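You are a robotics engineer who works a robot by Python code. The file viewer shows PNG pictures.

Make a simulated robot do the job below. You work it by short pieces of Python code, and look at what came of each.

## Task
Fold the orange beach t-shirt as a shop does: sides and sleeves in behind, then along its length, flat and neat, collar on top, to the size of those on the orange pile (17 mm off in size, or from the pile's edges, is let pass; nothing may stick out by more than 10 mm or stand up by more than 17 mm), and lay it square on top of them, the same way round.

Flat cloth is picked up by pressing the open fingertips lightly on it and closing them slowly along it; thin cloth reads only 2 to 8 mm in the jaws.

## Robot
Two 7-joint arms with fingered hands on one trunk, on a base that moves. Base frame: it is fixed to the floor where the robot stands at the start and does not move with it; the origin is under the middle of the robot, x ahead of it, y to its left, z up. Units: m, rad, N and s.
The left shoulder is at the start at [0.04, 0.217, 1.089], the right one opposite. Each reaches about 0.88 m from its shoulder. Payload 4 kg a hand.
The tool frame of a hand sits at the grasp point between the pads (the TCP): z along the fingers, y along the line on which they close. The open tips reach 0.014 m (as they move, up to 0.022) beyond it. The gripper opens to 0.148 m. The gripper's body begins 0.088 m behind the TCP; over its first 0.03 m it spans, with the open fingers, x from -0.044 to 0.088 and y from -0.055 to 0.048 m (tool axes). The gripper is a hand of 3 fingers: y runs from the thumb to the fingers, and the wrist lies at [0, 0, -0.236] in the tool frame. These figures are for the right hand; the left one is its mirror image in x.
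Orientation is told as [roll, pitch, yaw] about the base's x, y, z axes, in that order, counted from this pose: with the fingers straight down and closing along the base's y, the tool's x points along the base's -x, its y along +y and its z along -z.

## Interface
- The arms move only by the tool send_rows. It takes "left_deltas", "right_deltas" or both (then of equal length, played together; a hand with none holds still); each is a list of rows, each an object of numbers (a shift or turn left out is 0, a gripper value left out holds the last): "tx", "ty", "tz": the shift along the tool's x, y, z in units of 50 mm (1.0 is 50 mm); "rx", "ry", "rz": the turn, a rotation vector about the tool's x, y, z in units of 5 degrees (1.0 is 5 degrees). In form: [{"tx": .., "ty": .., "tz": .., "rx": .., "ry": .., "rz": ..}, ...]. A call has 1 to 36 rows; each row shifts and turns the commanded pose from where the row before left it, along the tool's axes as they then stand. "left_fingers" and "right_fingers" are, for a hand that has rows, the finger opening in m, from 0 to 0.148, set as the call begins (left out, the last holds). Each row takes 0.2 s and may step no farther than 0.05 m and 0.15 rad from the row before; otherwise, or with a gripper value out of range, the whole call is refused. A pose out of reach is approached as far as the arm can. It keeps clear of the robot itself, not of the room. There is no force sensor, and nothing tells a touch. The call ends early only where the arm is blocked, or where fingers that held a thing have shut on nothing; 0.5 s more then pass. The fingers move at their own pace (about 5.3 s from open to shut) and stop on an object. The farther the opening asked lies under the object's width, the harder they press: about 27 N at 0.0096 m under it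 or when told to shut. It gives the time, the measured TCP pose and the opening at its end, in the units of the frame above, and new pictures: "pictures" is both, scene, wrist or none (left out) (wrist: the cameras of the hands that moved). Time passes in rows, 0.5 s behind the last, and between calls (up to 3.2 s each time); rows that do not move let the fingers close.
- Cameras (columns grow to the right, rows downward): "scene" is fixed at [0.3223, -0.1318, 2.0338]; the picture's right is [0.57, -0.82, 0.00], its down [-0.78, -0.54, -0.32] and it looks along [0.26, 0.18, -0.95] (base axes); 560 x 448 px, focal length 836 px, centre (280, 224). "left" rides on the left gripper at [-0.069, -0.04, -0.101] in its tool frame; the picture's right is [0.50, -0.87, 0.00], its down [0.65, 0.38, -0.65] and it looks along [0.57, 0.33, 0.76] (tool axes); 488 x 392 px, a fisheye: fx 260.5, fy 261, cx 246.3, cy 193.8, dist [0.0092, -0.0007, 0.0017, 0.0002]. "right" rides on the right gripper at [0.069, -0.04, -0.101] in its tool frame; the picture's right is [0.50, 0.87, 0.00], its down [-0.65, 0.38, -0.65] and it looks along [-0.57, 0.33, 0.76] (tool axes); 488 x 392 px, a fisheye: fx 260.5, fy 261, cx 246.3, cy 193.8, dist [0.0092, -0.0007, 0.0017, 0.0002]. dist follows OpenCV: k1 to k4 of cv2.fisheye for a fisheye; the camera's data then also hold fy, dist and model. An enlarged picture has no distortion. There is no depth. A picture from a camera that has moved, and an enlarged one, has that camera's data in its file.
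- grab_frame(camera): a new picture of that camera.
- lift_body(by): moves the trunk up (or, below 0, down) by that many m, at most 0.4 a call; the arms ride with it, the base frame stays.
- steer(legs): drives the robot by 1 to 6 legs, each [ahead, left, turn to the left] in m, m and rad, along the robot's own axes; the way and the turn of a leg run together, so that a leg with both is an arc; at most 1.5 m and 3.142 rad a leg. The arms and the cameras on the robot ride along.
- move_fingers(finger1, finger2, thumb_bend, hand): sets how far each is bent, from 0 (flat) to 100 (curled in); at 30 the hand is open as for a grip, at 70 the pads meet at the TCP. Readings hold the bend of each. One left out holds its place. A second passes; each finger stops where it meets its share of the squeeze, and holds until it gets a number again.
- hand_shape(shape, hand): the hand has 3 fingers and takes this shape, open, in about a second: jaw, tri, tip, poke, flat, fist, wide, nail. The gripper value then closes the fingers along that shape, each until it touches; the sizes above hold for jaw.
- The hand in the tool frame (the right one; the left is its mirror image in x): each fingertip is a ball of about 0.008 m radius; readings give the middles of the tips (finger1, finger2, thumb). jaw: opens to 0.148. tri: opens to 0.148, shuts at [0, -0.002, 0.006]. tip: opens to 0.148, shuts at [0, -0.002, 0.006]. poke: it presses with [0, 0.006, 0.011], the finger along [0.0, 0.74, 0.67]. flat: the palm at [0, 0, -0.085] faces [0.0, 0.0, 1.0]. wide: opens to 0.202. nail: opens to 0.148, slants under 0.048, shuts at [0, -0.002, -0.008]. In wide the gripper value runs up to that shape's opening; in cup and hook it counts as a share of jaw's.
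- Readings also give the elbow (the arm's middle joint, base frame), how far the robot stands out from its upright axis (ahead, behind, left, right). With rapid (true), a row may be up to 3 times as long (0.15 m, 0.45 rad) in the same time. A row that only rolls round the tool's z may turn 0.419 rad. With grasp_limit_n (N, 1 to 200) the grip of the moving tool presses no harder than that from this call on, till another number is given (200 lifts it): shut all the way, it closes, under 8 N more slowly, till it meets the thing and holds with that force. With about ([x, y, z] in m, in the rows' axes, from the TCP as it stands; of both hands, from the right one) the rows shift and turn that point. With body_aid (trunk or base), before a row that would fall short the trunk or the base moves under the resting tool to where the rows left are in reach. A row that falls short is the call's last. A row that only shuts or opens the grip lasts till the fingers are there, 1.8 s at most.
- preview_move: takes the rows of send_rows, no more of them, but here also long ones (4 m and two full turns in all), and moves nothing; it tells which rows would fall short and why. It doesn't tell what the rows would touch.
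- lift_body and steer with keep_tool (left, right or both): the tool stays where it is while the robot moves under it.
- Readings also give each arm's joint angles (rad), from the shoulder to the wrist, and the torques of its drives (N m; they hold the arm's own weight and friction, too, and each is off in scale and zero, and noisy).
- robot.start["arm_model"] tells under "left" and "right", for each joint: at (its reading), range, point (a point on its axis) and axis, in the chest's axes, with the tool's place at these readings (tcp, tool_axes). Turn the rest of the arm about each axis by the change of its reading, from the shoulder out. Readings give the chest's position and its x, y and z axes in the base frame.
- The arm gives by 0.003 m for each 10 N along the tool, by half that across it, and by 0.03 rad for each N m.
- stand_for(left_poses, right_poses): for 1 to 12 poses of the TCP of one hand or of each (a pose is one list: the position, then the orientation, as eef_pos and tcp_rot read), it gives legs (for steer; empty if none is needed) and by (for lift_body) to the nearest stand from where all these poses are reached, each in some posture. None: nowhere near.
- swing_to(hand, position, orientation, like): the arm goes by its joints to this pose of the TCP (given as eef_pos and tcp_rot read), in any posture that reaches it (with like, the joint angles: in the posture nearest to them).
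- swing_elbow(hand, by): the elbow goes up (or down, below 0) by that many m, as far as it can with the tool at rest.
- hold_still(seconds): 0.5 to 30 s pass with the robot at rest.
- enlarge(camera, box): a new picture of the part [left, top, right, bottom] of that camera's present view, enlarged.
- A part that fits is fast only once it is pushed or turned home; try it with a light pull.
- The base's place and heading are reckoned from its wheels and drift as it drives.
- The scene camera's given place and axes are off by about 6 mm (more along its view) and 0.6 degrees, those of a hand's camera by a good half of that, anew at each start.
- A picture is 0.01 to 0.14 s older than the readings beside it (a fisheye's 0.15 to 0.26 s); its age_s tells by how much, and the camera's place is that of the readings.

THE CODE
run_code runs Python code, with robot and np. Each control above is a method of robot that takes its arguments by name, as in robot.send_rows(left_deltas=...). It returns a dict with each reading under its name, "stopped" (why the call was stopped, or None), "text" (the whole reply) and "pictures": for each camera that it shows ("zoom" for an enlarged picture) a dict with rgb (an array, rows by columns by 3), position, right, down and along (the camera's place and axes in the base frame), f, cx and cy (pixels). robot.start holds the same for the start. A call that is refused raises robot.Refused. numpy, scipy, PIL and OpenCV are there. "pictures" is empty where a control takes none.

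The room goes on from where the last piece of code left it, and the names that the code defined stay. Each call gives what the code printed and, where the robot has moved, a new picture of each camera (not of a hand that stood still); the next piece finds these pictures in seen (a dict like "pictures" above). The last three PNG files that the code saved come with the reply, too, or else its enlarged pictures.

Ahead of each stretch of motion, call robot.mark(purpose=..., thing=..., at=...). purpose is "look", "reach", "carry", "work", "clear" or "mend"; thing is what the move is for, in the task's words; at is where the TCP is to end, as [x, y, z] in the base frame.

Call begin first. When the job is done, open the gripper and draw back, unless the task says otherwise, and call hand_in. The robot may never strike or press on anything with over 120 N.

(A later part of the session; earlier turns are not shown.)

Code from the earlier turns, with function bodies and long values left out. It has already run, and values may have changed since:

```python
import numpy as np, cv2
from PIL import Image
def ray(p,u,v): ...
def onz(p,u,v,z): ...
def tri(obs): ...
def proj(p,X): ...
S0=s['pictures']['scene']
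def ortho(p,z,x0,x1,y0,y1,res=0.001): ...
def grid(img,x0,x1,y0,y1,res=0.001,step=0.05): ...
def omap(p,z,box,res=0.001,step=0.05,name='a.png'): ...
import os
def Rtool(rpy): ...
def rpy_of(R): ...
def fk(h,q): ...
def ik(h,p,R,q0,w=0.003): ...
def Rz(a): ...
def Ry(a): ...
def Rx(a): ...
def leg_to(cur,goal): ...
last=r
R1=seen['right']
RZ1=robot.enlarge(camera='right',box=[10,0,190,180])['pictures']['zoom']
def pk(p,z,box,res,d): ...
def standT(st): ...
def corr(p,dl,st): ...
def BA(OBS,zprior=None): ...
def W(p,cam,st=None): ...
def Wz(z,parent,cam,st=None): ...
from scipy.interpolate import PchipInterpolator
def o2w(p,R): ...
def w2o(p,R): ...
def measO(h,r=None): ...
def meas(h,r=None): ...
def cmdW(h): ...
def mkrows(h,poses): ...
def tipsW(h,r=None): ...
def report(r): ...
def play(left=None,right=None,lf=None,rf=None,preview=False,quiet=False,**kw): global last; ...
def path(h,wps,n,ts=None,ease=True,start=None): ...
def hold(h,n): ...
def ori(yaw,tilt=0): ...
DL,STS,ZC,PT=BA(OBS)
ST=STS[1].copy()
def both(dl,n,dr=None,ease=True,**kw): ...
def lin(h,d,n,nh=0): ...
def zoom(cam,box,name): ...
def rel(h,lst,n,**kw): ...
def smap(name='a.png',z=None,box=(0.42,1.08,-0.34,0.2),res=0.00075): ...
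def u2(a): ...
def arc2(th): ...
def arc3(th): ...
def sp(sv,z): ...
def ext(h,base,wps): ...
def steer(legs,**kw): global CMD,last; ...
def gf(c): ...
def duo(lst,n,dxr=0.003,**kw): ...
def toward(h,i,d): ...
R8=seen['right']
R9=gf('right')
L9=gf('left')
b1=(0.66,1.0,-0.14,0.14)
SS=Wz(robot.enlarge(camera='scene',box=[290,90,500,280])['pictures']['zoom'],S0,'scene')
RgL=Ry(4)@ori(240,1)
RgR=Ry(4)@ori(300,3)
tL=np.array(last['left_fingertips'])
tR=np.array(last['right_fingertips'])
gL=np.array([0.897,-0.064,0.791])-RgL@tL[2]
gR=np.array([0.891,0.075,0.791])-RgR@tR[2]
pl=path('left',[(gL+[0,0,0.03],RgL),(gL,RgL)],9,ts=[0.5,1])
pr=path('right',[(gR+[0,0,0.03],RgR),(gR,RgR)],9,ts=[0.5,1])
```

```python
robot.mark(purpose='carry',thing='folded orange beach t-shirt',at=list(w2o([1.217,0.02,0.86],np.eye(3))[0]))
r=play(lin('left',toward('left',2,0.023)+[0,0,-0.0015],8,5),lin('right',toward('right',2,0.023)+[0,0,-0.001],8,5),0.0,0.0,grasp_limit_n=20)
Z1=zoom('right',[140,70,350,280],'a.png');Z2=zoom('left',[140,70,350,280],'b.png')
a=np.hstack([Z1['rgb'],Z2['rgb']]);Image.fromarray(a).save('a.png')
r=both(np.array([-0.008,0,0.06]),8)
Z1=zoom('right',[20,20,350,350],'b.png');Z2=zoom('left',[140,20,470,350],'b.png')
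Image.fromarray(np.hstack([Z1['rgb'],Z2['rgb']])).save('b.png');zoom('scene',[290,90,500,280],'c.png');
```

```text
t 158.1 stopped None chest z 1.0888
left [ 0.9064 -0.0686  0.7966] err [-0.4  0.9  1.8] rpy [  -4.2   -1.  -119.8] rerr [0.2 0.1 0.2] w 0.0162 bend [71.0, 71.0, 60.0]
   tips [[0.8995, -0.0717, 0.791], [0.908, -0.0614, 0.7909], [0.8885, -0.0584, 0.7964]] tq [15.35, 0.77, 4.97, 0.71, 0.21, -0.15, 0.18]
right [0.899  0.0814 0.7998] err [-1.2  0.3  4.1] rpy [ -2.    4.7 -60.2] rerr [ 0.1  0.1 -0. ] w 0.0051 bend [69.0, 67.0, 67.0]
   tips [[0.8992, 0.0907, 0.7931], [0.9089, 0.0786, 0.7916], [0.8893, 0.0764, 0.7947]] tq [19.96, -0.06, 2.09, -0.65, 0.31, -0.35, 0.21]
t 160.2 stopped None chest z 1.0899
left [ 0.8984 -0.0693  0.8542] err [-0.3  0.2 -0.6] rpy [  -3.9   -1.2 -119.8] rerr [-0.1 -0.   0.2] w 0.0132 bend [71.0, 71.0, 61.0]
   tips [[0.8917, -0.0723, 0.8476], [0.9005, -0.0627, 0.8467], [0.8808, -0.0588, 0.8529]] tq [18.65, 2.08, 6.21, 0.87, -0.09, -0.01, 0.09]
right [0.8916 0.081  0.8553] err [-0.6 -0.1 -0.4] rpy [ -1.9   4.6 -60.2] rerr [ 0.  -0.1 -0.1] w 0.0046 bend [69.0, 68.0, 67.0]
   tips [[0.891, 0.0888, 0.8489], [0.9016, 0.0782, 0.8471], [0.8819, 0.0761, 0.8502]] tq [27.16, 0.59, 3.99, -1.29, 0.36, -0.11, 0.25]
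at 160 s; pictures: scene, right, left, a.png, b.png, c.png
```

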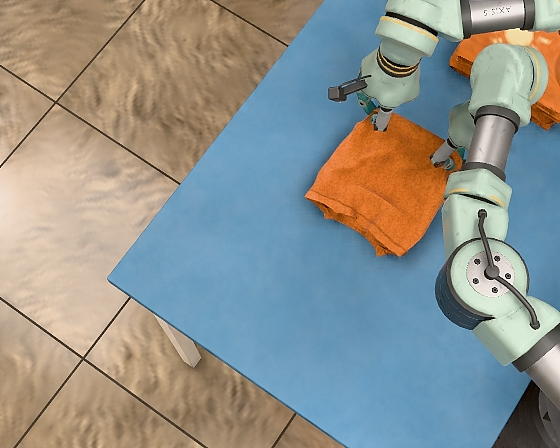

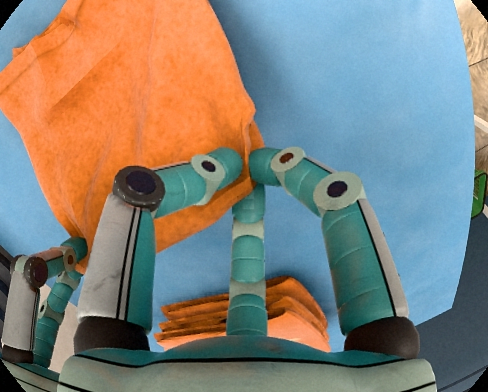

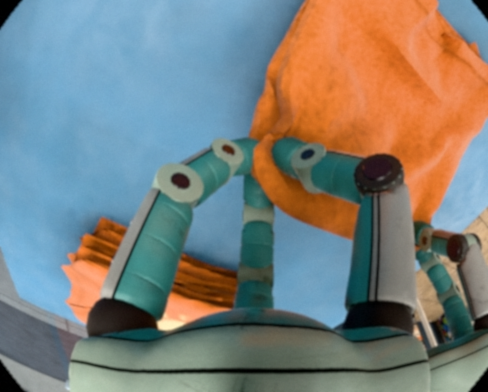

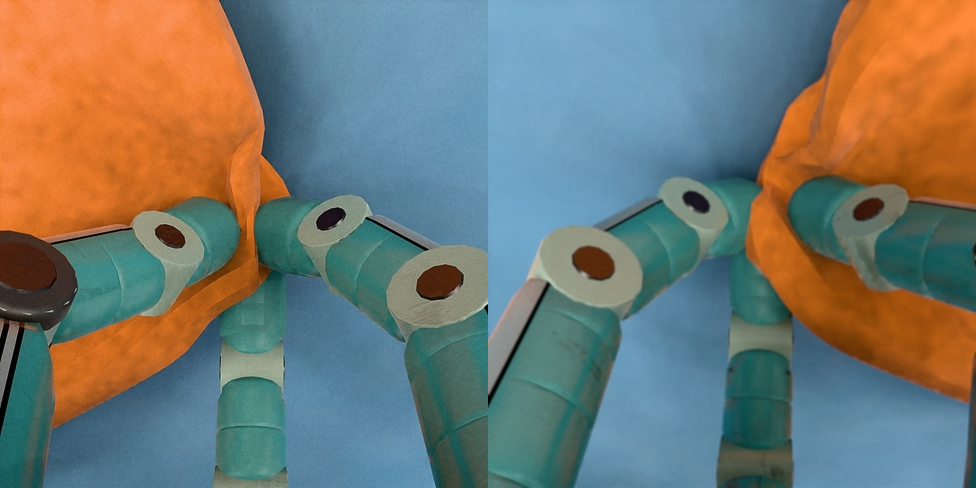

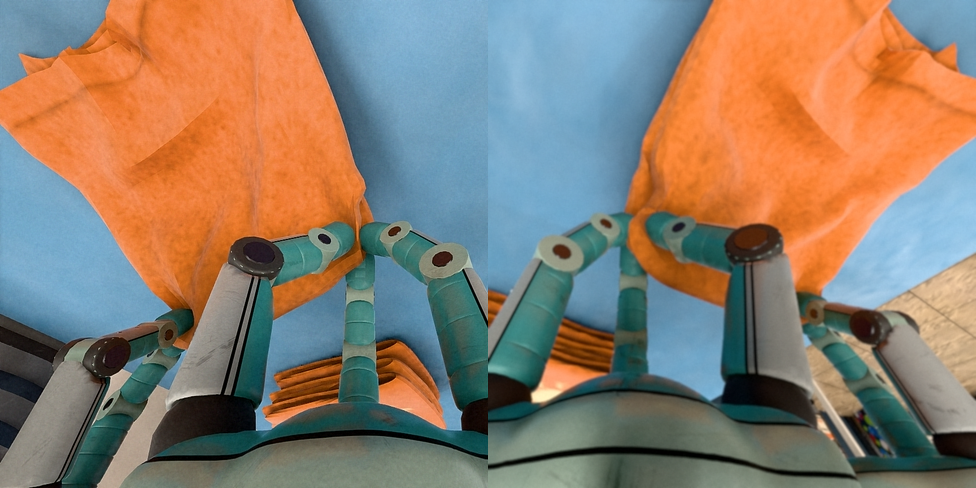

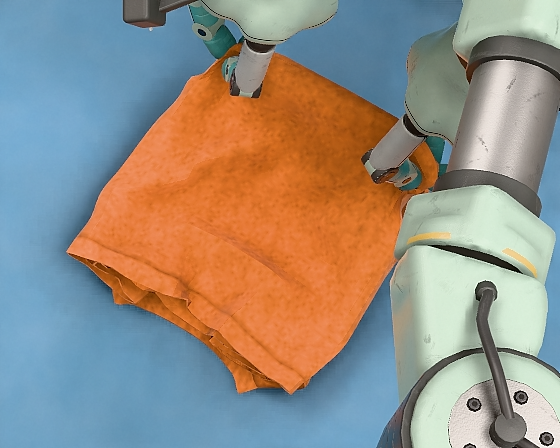

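```python
pL=cmdW('left')[0];pR=cmdW('right')[0]
pl=path('left',[([0.882,-0.072,0.93],ori(240,6)),([0.866,-0.074,1.0],ori(240,11)),([0.866,-0.08,1.035],ori(240,12))],14)
pr=path('right',[([0.877,0.081,0.93],ori(300,8)),([0.862,0.080,1.0],ori(300,13)),([0.862,0.074,1.035],ori(300,14))],14)
play(pl,pr,preview=True)
r=play(pl,pr)
Z1=zoom('right',[20,0,350,330],'a.png');Z2=zoom('left',[140,0,470,330],'b.png')
zoom('scene',[310,60,520,250],'c.png');
```

```text
every row is in reach
left fingertips at the last pose, as now bent (base frame): [[0.902, -0.116, 1.027], [0.911, -0.106, 1.029], [0.891, -0.102, 1.034]]
right fingertips at the last pose, as now bent (base frame): [[0.916, 0.048, 1.03], [0.926, 0.035, 1.027], [0.906, 0.035, 1.028]]
t 163.7 stopped None chest z 1.0881
left [ 0.8652 -0.0794  1.0343] err [-0.8  0.6 -0.7] rpy [  -5.9   10.1 -120.4] rerr [-0.3  0.   0.1] w 0.0132 bend [71.0, 71.0, 61.0]
   tips [[0.8589, -0.0811, 1.0268], [0.8678, -0.0715, 1.0284], [0.8477, -0.0686, 1.0338]] tq [16.61, 4.38, 6.82, -0.25, -0.18, -0.28, 0.08]
right [0.8613 0.0733 1.0351] err [-0.7 -0.7  0.1] rpy [  7.3  12.1 -59.1] rerr [ 0.1 -0.1  0.1] w 0.0046 bend [69.0, 68.0, 67.0]
   tips [[0.8612, 0.0821, 1.0303], [0.8718, 0.072, 1.0273], [0.852, 0.0695, 1.0285]] tq [25.32, 0.89, 3.96, -2.44, 0.18, -0.3, 0.24]
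at 164 s; pictures: scene, right, left, a.png, b.png, c.png
```

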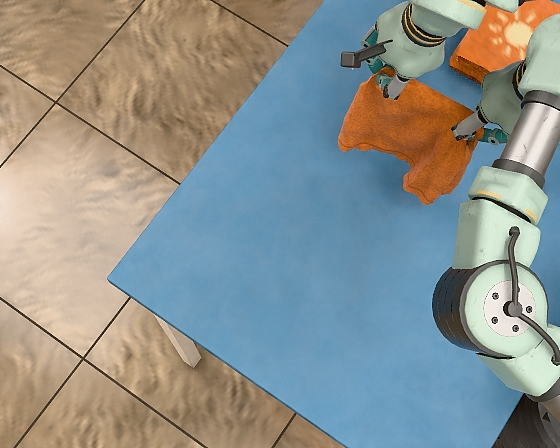

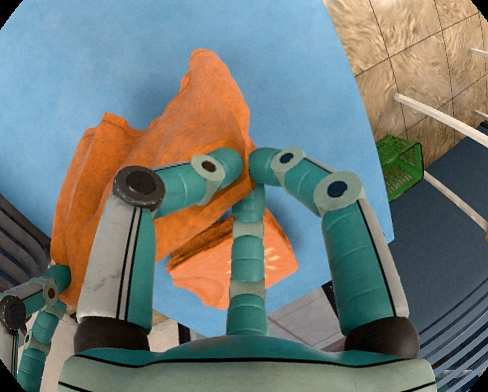

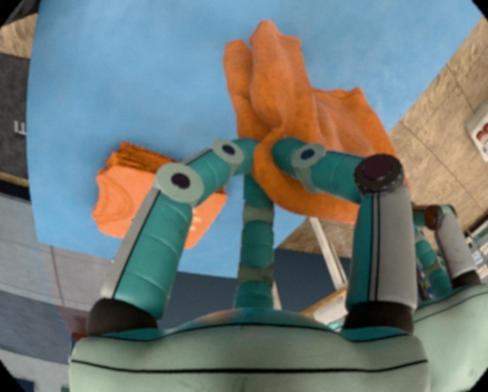

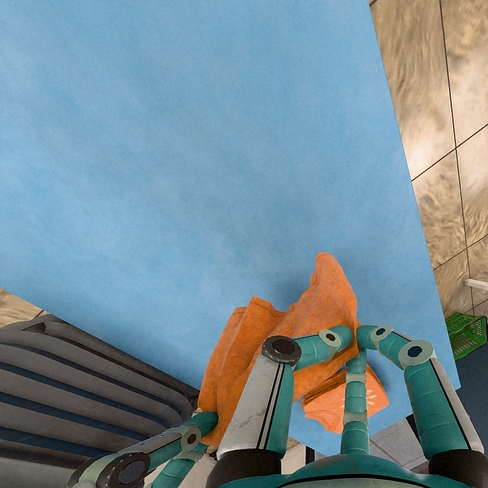

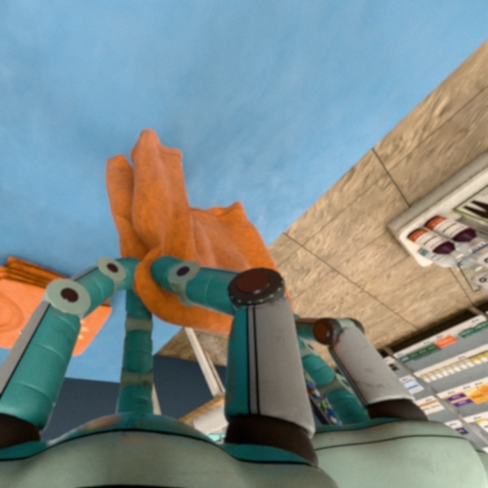

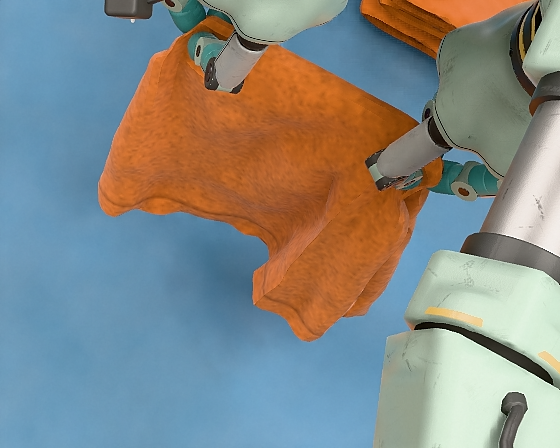

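```python
Ra=gf('right');La=gf('left');Sa=gf('scene')
Z1=zoom('right',[50,30,270,250],'a.png');Z2=zoom('left',[200,0,410,210],'b.png');Z3=zoom('scene',[330,90,490,218],'c.png')
wr,wl,ws=W(Ra,'right'),W(La,'left'),W(Sa,'scene')
print('far corner',tri([(wr,200,49),(wl,358,88),(ws,342,151)]))
print('near corner',tri([(wl,267,20),(ws,427,205)]))
print('pleat',tri([(wr,106,113),(wl,299,39),(ws,404,189)]))
print('shoulder near',tri([(wl,232,41),(ws,446,194)]))
```

```text
far corner (array([0.8075, 0.0917, 0.849 ]), [0.0046, 0.0019, 0.0062])
near corner (array([ 0.7995, -0.0651,  0.8689]), [0.0041, 0.0041])
pleat (array([ 0.8008, -0.024 ,  0.8668]), [0.0012, 0.0023, 0.0032])
shoulder near (array([ 0.8371, -0.0792,  0.8522]), [0.0033, 0.0033])
at 164 s; pictures: a.png, b.png, c.png
```

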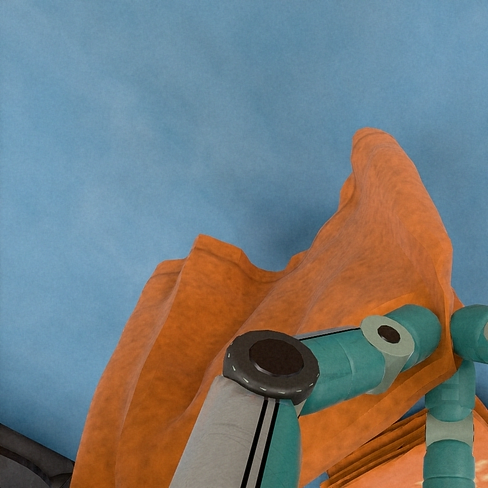

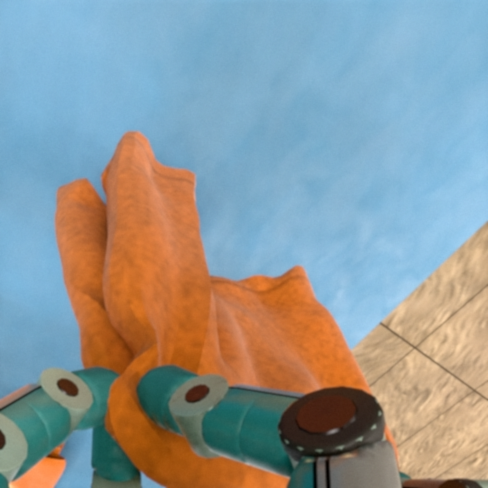

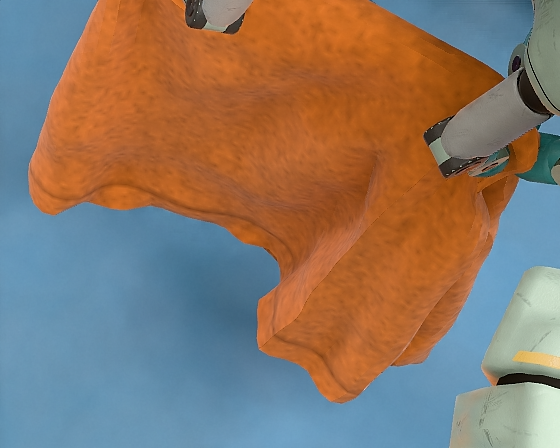

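```python
def pairpose(c,ang,half,t,dzl=0,dzr=0,skew=0):
    # c: centre of the two TCPs, ang: turn about z (0: right hand on +y), t: forward tilt
    d=Rz(ang)@np.array([skew,half,0]);c=np.array(c,float)
    return (c-d+[0,0,dzl],Rx(t)@ori(240+ang)),(c+d+[0,0,dzr],Rx(t)@ori(300+ang))
K=[pairpose([0.855,-0.045,1.045],-15,0.079,12,skew=-0.002),pairpose([0.84,-0.13,1.055],-50,0.081,8,skew=-0.002),pairpose([0.82,-0.205,1.06],-90,0.081,0,skew=-0.002)]
pl=path('left',[k[0] for k in K],24,ts=[0.2,0.58,1]);pr=path('right',[k[1] for k in K],24,ts=[0.2,0.58,1])
# keep the spacing exact along the way
u=np.arange(1,25)/24;u=0.5*u+0.5*(3*u*u-2*u**3)
C=PchipInterpolator([0,.2,.58,1],[[0.864,-0.003,1.035],[0.858,-0.04,1.045],[0.84,-0.13,1.055],[0.82,-0.205,1.06]])(u)
K=[pairpose(c,-90*x,0.077+0.004*min(1,x*3),13*(1-x),skew=-0.002) for c,x in zip(C,u)]
pl=[k[0] for k in K];pr=[k[1] for k in K]
play(pl,pr,preview=True)
r=play(pl,pr)
Z1=zoom('right',[50,30,270,250],'a.png');Z2=zoom('left',[200,0,410,210],'b.png');Z3=zoom('scene',[380,150,560,330],'c.png')
```

```text
every row is in reach
left fingertips at the last pose, as now bent (base frame): [[0.769, -0.225, 1.053], [0.779, -0.234, 1.053], [0.784, -0.214, 1.057]]
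right fingertips at the last pose, as now bent (base frame): [[0.942, -0.241, 1.052], [0.928, -0.251, 1.052], [0.929, -0.231, 1.054]]
t 169.6 stopped None chest z 1.0884
left [ 0.738  -0.2069  1.0603] err [-1.   0.1  0.3] rpy [  0.    0.2 150.1] rerr [-0.1 -0.1  0.1] w 0.0124 bend [72.0, 71.0, 61.0]
   tips [[0.7359, -0.1998, 1.0545], [0.7436, -0.2095, 1.0529], [0.7484, -0.1894, 1.0576]] tq [15.28, 2.51, 5.53, -1.58, -0.07, -0.01, 0.15]
right [ 0.9    -0.2039  1.0597] err [-1.  -0.9 -0.3] rpy [   0.     0.  -149.9] rerr [0.  0.  0.1] w 0.0043 bend [69.0, 69.0, 67.0]
   tips [[0.9096, -0.2022, 1.0531], [0.8976, -0.215, 1.0542], [0.8947, -0.1946, 1.0542]] tq [16.92, -1.1, 3.83, -3.12, 0.38, 0.19, 0.2]
at 170 s; pictures: scene, right, left, a.png, b.png, c.png
```

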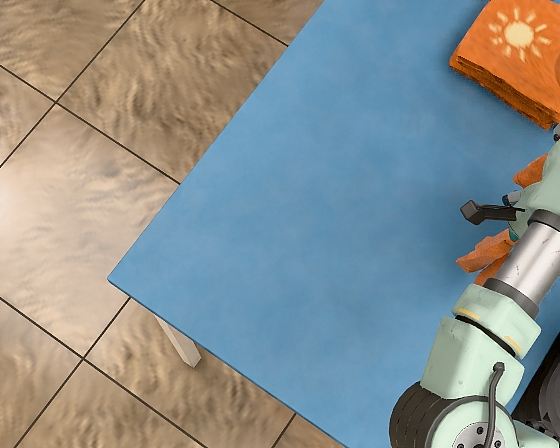

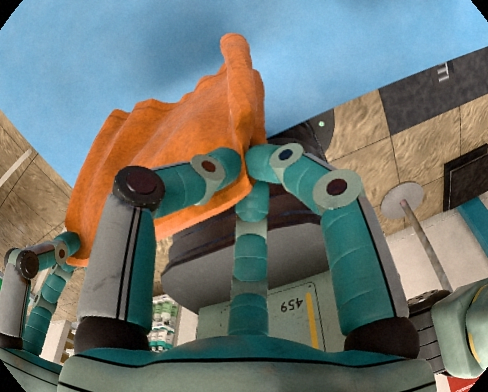

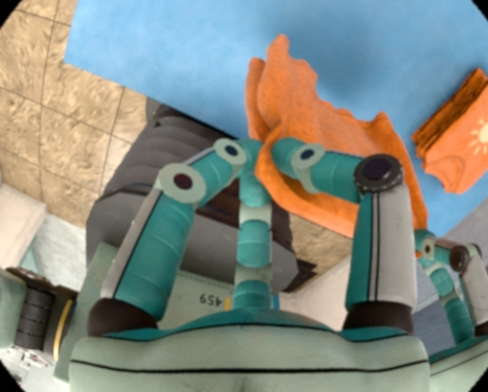

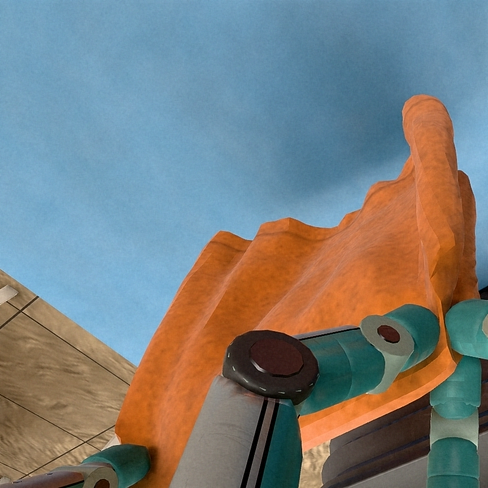

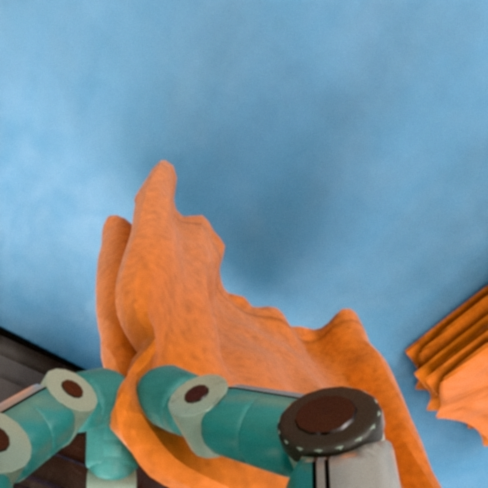

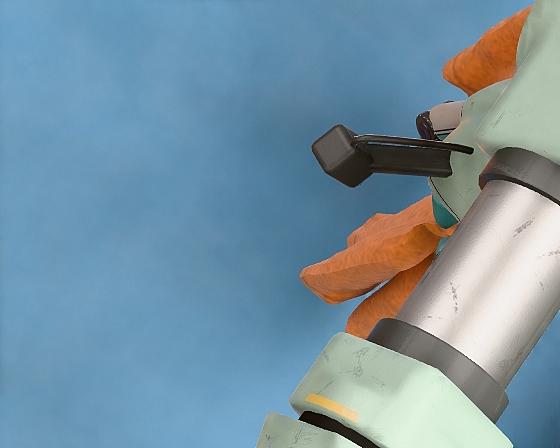

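```python
r=steer([[-0.015,-0.272,0.0]]);report(r)
Rb=gf('right');Lb=gf('left')
bx=(1.0,1.3,-0.25,0.1)
omap(W(Rb,'right'),0.835,bx,0.0005,0.02,'a.png');omap(W(Lb,'left'),0.835,bx,0.0005,0.02,'b.png');
omap(Wz(RZ1,R1,'right',STS[1]),0.835,bx,0.0005,0.02,'c.png');
```

```text
stopped None base W [ 1.0589 -0.5833  0.    ] 91.77345114784981
t 173.0 stopped None chest z 1.0884
left [ 1.0124 -0.2121  1.0597] err [0. 0. 0.] rpy [  0.1  -0.1 150. ] rerr [0. 0. 0.] w 0.0122 bend [72.0, 71.0, 61.0]
   tips [[1.0103, -0.2049, 1.0539], [1.018, -0.2146, 1.0523], [1.0229, -0.1945, 1.057]] tq [14.35, 3.06, 6.13, -0.87, -0.15, -0.04, 0.13]
right [ 1.1743 -0.2099  1.0595] err [0. 0. 0.] rpy [   0.     0.  -150.1] rerr [0. 0. 0.] w 0.0043 bend [69.0, 69.0, 67.0]
   tips [[1.1839, -0.2081, 1.0529], [1.1719, -0.2209, 1.054], [1.1691, -0.2005, 1.054]] tq [17.65, -1.06, 3.66, -3.09, 0.37, 0.26, 0.27]
at 173 s; pictures: scene, right, left, a.png, b.png, c.png
```

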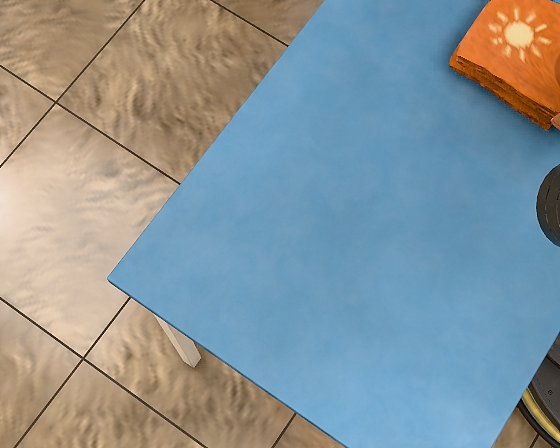

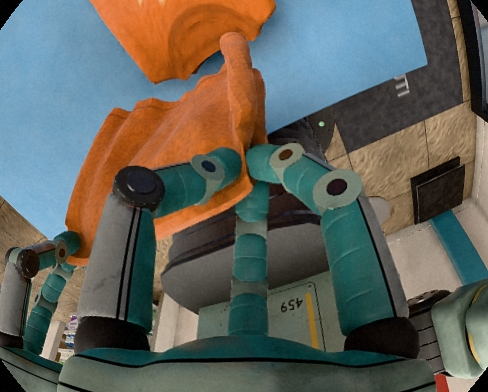

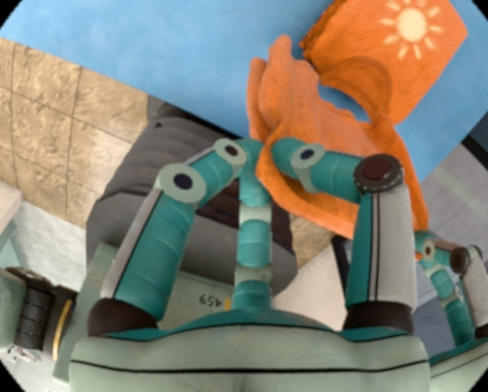

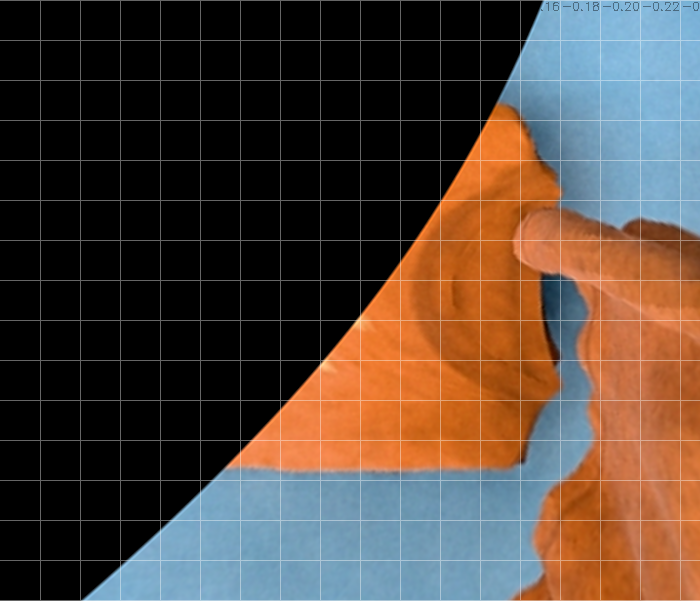

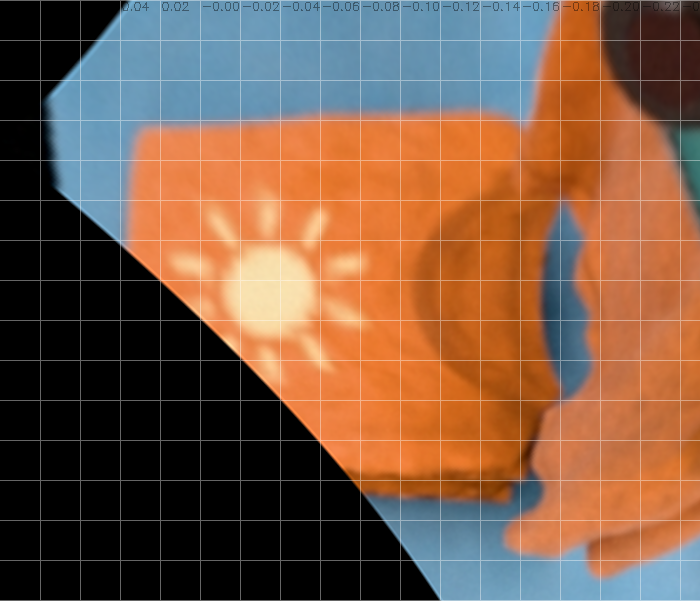

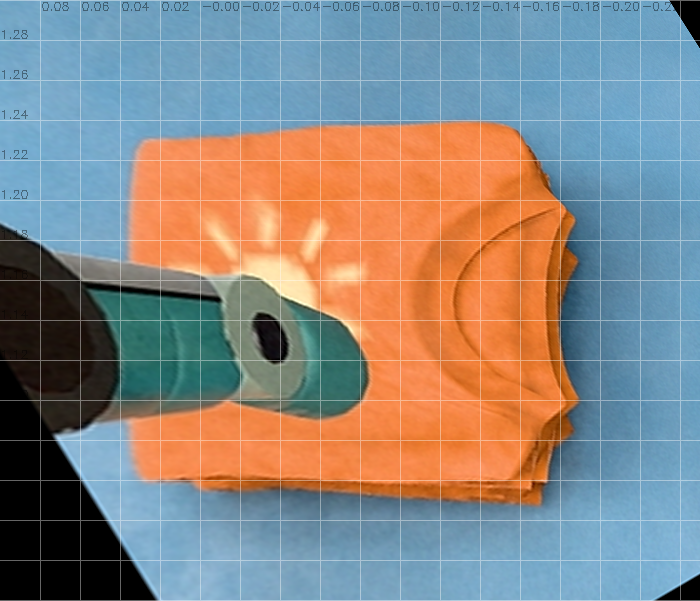

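```python
ST=ST+np.array([-0.0055,-0.001,0]);report(last)
def PP(x,y,z,t=0): 
    return (np.array([x-0.083,y-0.003,z]),Rx(t)@ori(150)),(np.array([x+0.079,y+0.002,z]),Rx(t)@ori(210))
def duo2(lst,n,**kw):
    K=[PP(*w) for w in lst];return path('left',[k[0] for k in K],n,**kw),path('right',[k[1] for k in K],n,**kw)
pl,pr=duo2([(1.12,-0.238,1.045),(1.146,-0.252,1.012),(1.148,-0.235,0.998),(1.148,-0.18,0.995),(1.148,-0.125,0.972)],24,ts=[0.2,0.4,0.52,0.75,1])
play(pl,pr,preview=True)
robot.mark(purpose='carry',thing='folded orange beach t-shirt',at=list(w2o([1.227,0.005,0.865],np.eye(3))[0]))
r=play(pl,pr)
Z1=zoom('right',[50,30,330,310],'a.png');Z2=zoom('left',[170,0,450,280],'b.png');Z3=zoom('scene',[420,0,560,140],'c.png')
```

```text
t 173.0 stopped None chest z 1.0884
left [ 1.0069 -0.2131  1.0597] err [0. 0. 0.] rpy [  0.1  -0.1 150. ] rerr [0. 0. 0.] w 0.0122 bend [72.0, 71.0, 61.0]
   tips [[1.0048, -0.2059, 1.0539], [1.0125, -0.2156, 1.0523], [1.0174, -0.1955, 1.057]] tq [14.35, 3.06, 6.13, -0.87, -0.15, -0.04, 0.13]
right [ 1.1688 -0.2109  1.0595] err [0. 0. 0.] rpy [   0.     0.  -150.1] rerr [0. 0. 0.] w 0.0043 bend [69.0, 69.0, 67.0]
   tips [[1.1784, -0.2091, 1.0529], [1.1664, -0.2219, 1.054], [1.1636, -0.2015, 1.054]] tq [17.65, -1.06, 3.66, -3.09, 0.37, 0.26, 0.27]
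every row is in reach
left fingertips at the last pose, as now bent (base frame): [[1.109, -0.17, 0.966], [1.115, -0.18, 0.965], [1.122, -0.16, 0.969]]
right fingertips at the last pose, as now bent (base frame): [[1.281, -0.183, 0.964], [1.269, -0.194, 0.965], [1.267, -0.174, 0.966]]
t 178.8 stopped None chest z 1.0884
left [ 1.0658 -0.1278  0.9715] err [ 0.8  0.2 -0.5] rpy [  0.2  -0.1 150. ] rerr [-0.1  0.2 -0. ] w 0.0122 bend [72.0, 71.0, 61.0]
   tips [[1.0637, -0.1207, 0.9657], [1.0714, -0.1304, 0.9641], [1.0763, -0.1103, 0.9687]] tq [17.57, 3.11, 5.9, -0.63, -0.22, -0.13, 0.13]
right [ 1.2278 -0.1227  0.9712] err [ 0.8  0.3 -0.8] rpy [   0.    -0.1 -150.1] rerr [-0.1  0.1 -0.1] w 0.0043 bend [69.0, 69.0, 67.0]
   tips [[1.2374, -0.121, 0.9646], [1.2254, -0.1338, 0.9657], [1.2225, -0.1134, 0.9657]] tq [19.13, -0.59, 4.46, -1.74, 0.21, 0.05, 0.21]
at 179 s; pictures: scene, right, left, a.png, b.png, c.png
```

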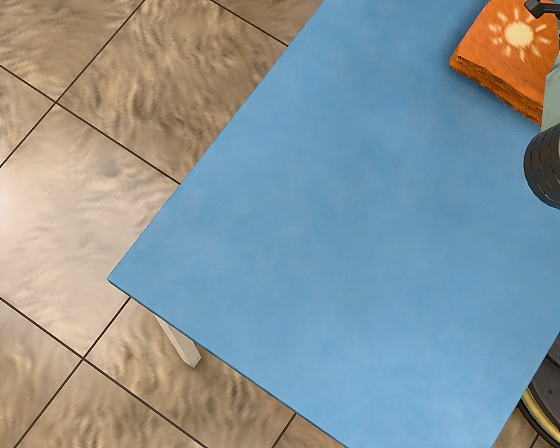

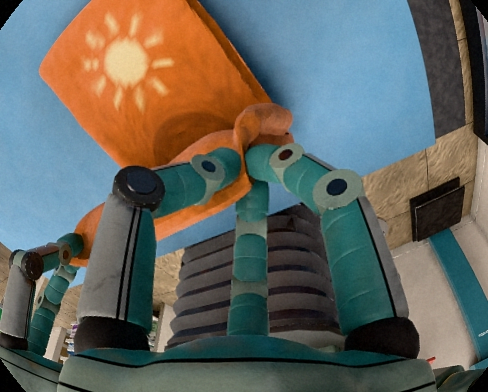

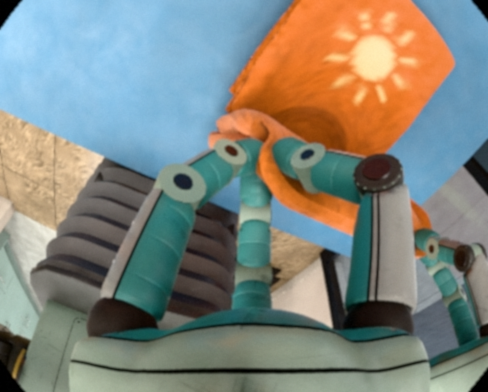

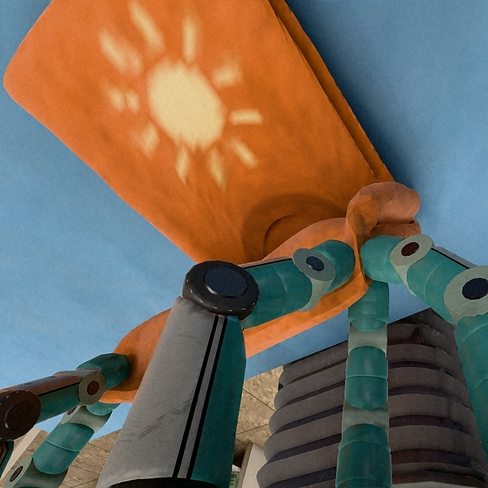

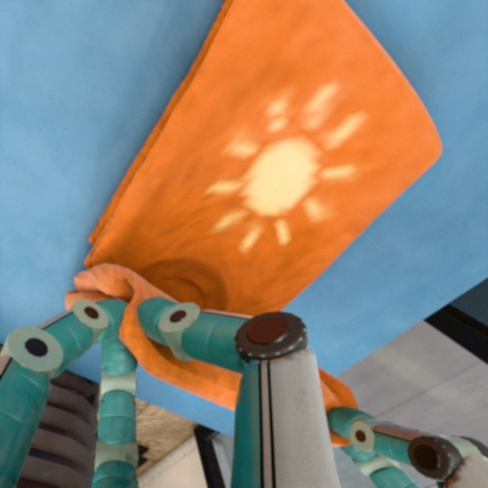

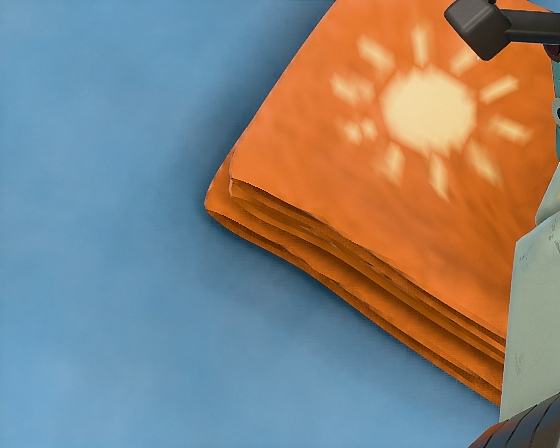

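```python
omap(W(gf('right'),'right'),0.845,(1.0,1.3,-0.25,0.1),0.0005,0.02,'a.png')
pl,pr=duo2([(1.147,-0.08,0.936),(1.147,-0.04,0.90)],10)
r=play(pl,pr)
Z1=zoom('right',[50,60,330,340],'b.png');Z2=zoom('left',[170,60,450,340],'b.png')
Image.fromarray(np.hstack([Z1['rgb'],Z2['rgb']])).save('b.png')
a=omap(W(gf('right'),'right'),0.85,(1.0,1.3,-0.25,0.1),0.0005,0.02,'c.png');A_=np.array(Image.open('c.png'));b=omap(W(gf('left'),'left'),0.85,(1.0,1.3,-0.25,0.1),0.0005,0.02,'c.png')
Image.fromarray(np.hstack([A_,np.array(Image.open('c.png'))])).save('c.png')
```

```text
t 181.3 stopped None chest z 1.0884
left [ 1.0647 -0.043   0.8997] err [ 0.7  0.  -0.3] rpy [  0.2  -0.1 149.9] rerr [-0.1  0.2 -0.1] w 0.0122 bend [72.0, 71.0, 61.0]
   tips [[1.0626, -0.0359, 0.8939], [1.0702, -0.0455, 0.8923], [1.0752, -0.0255, 0.8969]] tq [18.56, 2.36, 5.52, -0.55, -0.55, -0.23, 0.05]
right [ 1.2264 -0.038   0.8995] err [ 0.4  0.  -0.5] rpy [   0.    -0.1 -150.1] rerr [-0.1  0.1 -0.1] w 0.0043 bend [69.0, 69.0, 67.0]
   tips [[1.236, -0.0363, 0.8929], [1.224, -0.0491, 0.894], [1.2211, -0.0287, 0.894]] tq [22.06, 0.12, 4.67, -1.19, 0.15, -0.02, 0.25]
at 181 s; pictures: scene, right, left, a.png, b.png, c.png
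```

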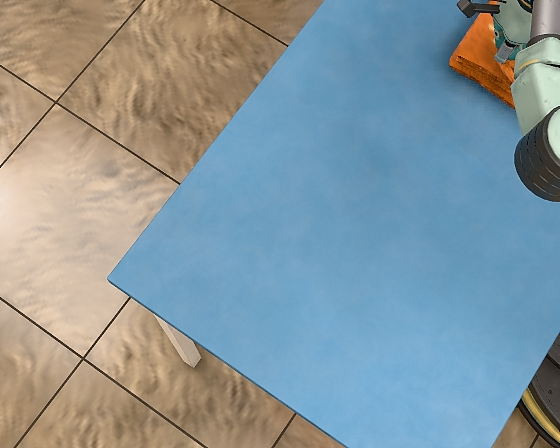

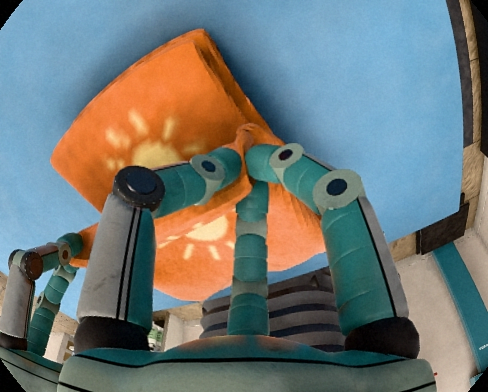

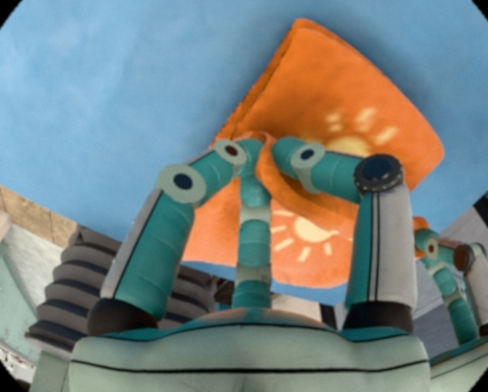

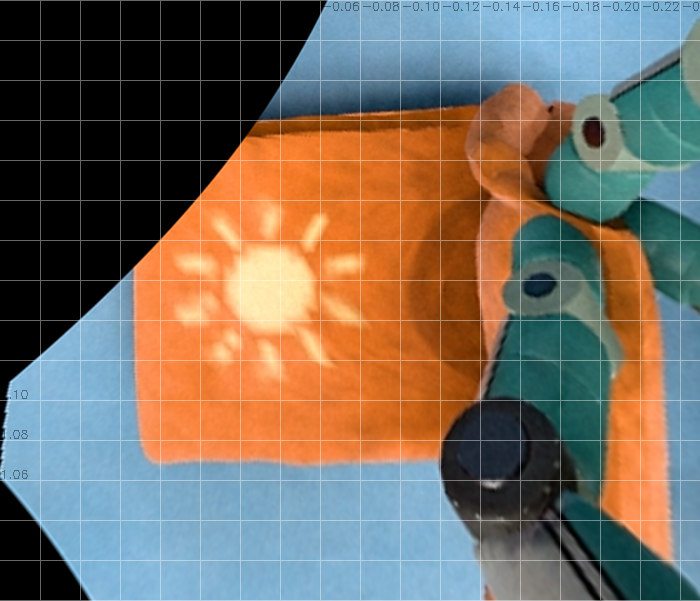

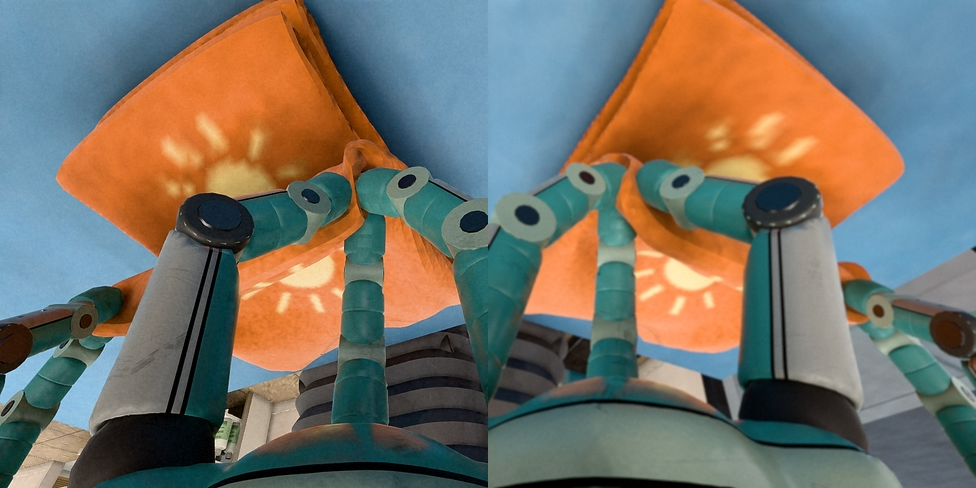

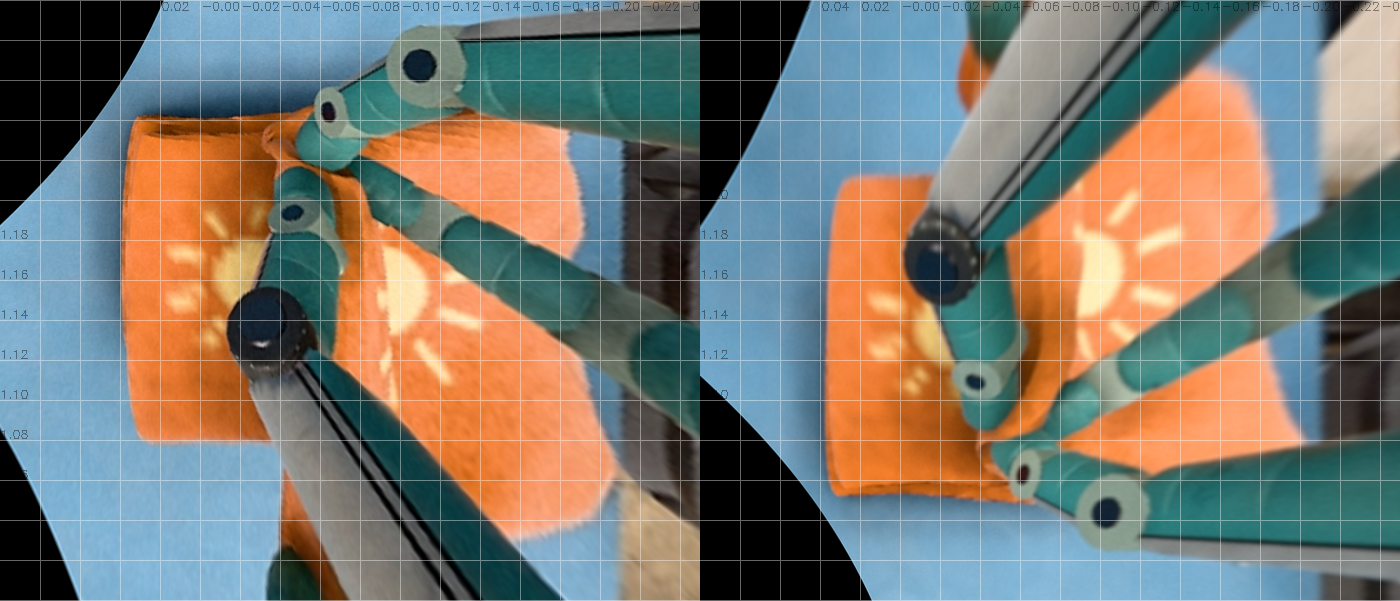

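```python
pl,pr=duo2([(1.146,-0.02,0.884),(1.146,0.0,0.873)],8)
play(pl,pr,preview=True)
r=play(pl,pr)
def two(z=0.855,name='c.png',box=(1.0,1.3,-0.25,0.1)):
    omap(W(gf('right'),'right'),z,box,0.0005,0.02,name);A_=np.array(Image.open(name));omap(W(gf('left'),'left'),z,box,0.0005,0.02,name)
    Image.fromarray(np.hstack([A_,np.array(Image.open(name))])).save(name)
Rc=gf('right');Lc=gf('left')
Z1=zoom('right',[130,150,350,330],'a.png');Z2=zoom('left',[160,150,380,330],'b.png');two()
```

```text
every row is in reach
left fingertips at the last pose, as now bent (base frame): [[1.116, -0.045, 0.867], [1.123, -0.055, 0.866], [1.129, -0.035, 0.87]]
right fingertips at the last pose, as now bent (base frame): [[1.289, -0.058, 0.866], [1.276, -0.07, 0.867], [1.274, -0.049, 0.868]]
t 183.5 stopped None chest z 1.0884
left [ 1.0638 -0.0031  0.8735] err [ 0.8 -0.1  0.5] rpy [  0.2  -0.1 149.9] rerr [-0.1  0.2 -0.1] w 0.0122 bend [72.0, 71.0, 61.0]
   tips [[1.0617, 0.004, 0.8677], [1.0694, -0.0057, 0.8661], [1.0743, 0.0144, 0.8707]] tq [19.47, 2.63, 5.36, -1.26, -0.64, -0.43, 0.08]
right [1.2259 0.0019 0.8729] err [ 0.9 -0.1 -0.1] rpy [   0.    -0.1 -150.1] rerr [-0.1  0.1 -0.1] w 0.0043 bend [69.0, 69.0, 67.0]
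   tips [[1.2355, 0.0036, 0.8663], [1.2235, -0.0092, 0.8674], [1.2206, 0.0112, 0.8674]] tq [22.96, 0.22, 4.24, -1.77, 0.06, -0.19, 0.17]
at 184 s; pictures: scene, right, left, a.png, b.png, c.png
```

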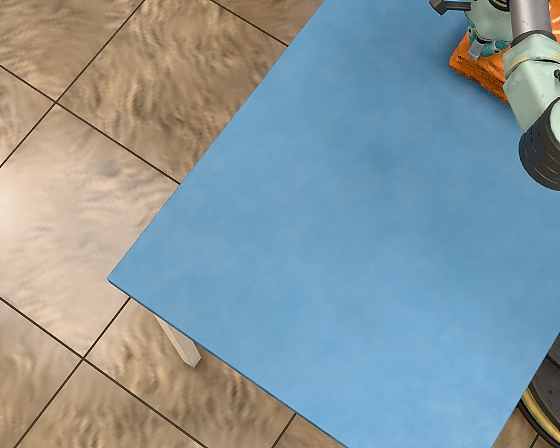

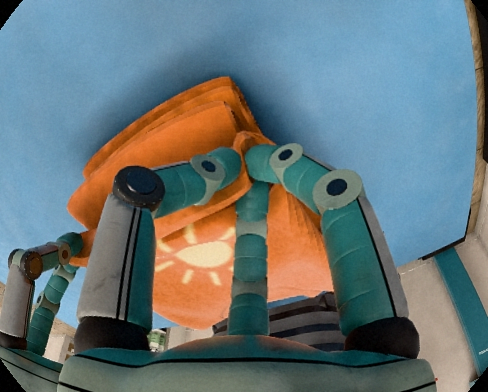

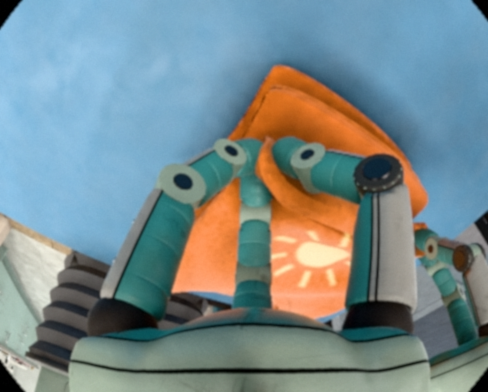

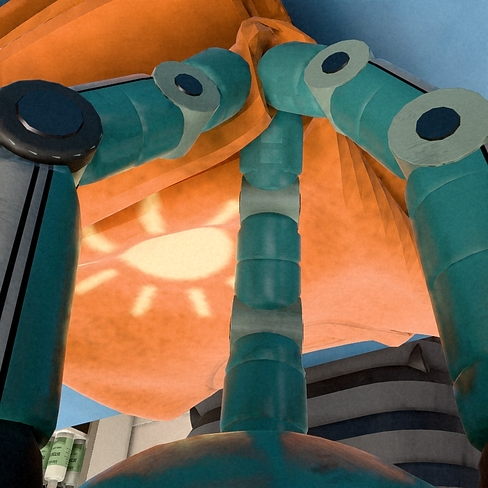

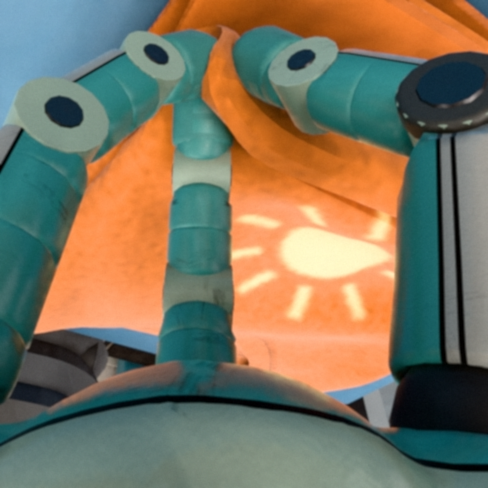

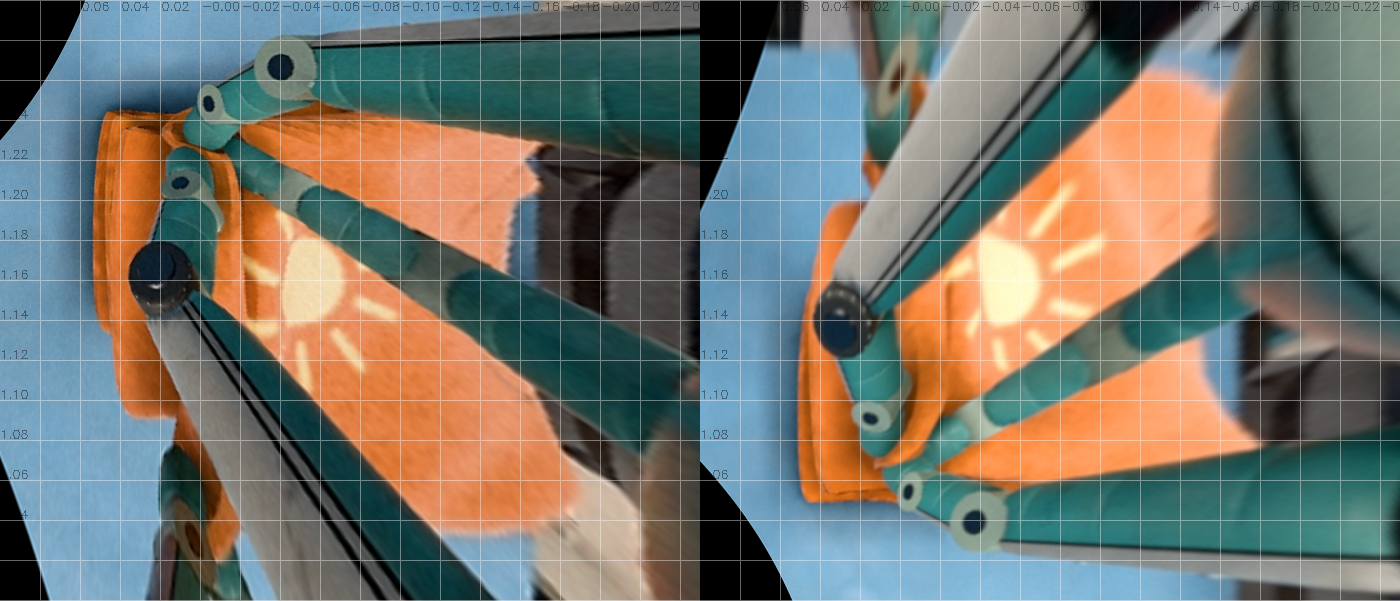

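```python
Z3=zoom('scene',[440,20,540,120],'a.png');Z1=zoom('right',[220,100,360,320],'b.png');Z2=zoom('left',[140,110,300,320],'c.png')
```

```text
at 184 s; pictures: a.png, b.png, c.png
```

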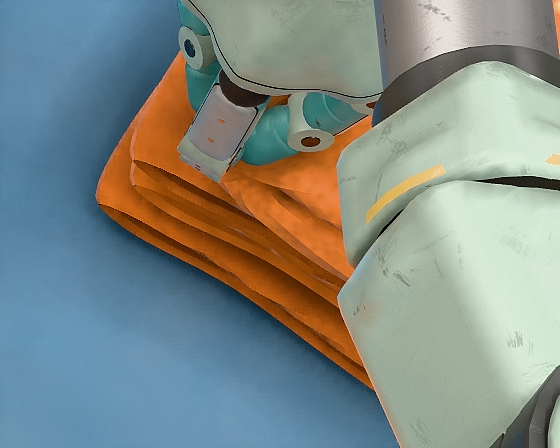

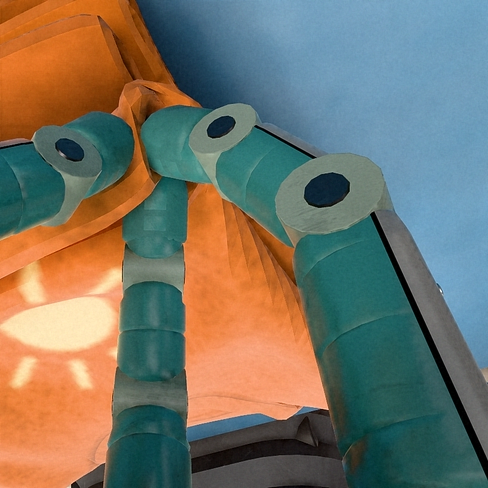

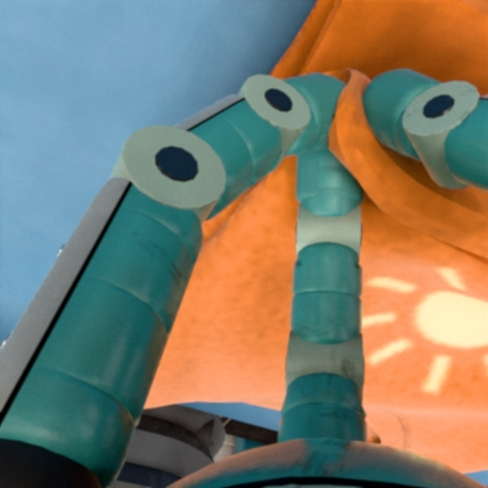

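```python
pl,pr=duo2([(1.144,0.018,0.866)],6)
play(pl,pr,preview=True)
r=play(pl,pr)
Z1=zoom('right',[130,150,350,330],'a.png');Z2=zoom('left',[160,150,380,330],'b.png');two()
```

```text
every row is in reach
left fingertips at the last pose, as now bent (base frame): [[1.115, -0.027, 0.86], [1.122, -0.036, 0.859], [1.128, -0.016, 0.863]]
right fingertips at the last pose, as now bent (base frame): [[1.288, -0.04, 0.859], [1.276, -0.051, 0.86], [1.274, -0.031, 0.861]]
t 185.1 stopped None chest z 1.0885
left [1.0622 0.0145 0.8673] err [ 1.2 -0.5  1.3] rpy [  0.1   0.  150. ] rerr [-0.1  0.1 -0. ] w 0.0122 bend [72.0, 71.0, 61.0]
   tips [[1.0601, 0.0216, 0.8615], [1.0678, 0.012, 0.8599], [1.0727, 0.032, 0.8646]] tq [19.22, 2.62, 4.0, -0.52, -0.63, -0.55, 0.17]
right [1.224  0.0192 0.8679] err [ 1.  -0.8  1.9] rpy [   0.    -0.2 -150.2] rerr [-0.1  0.1 -0.2] w 0.0043 bend [69.0, 69.0, 67.0]
   tips [[1.2336, 0.0209, 0.8613], [1.2216, 0.0081, 0.8624], [1.2187, 0.0285, 0.8624]] tq [22.0, 0.28, 3.25, -1.91, -0.05, -0.5, 0.18]
at 185 s; pictures: scene, right, left, a.png, b.png, c.png
```

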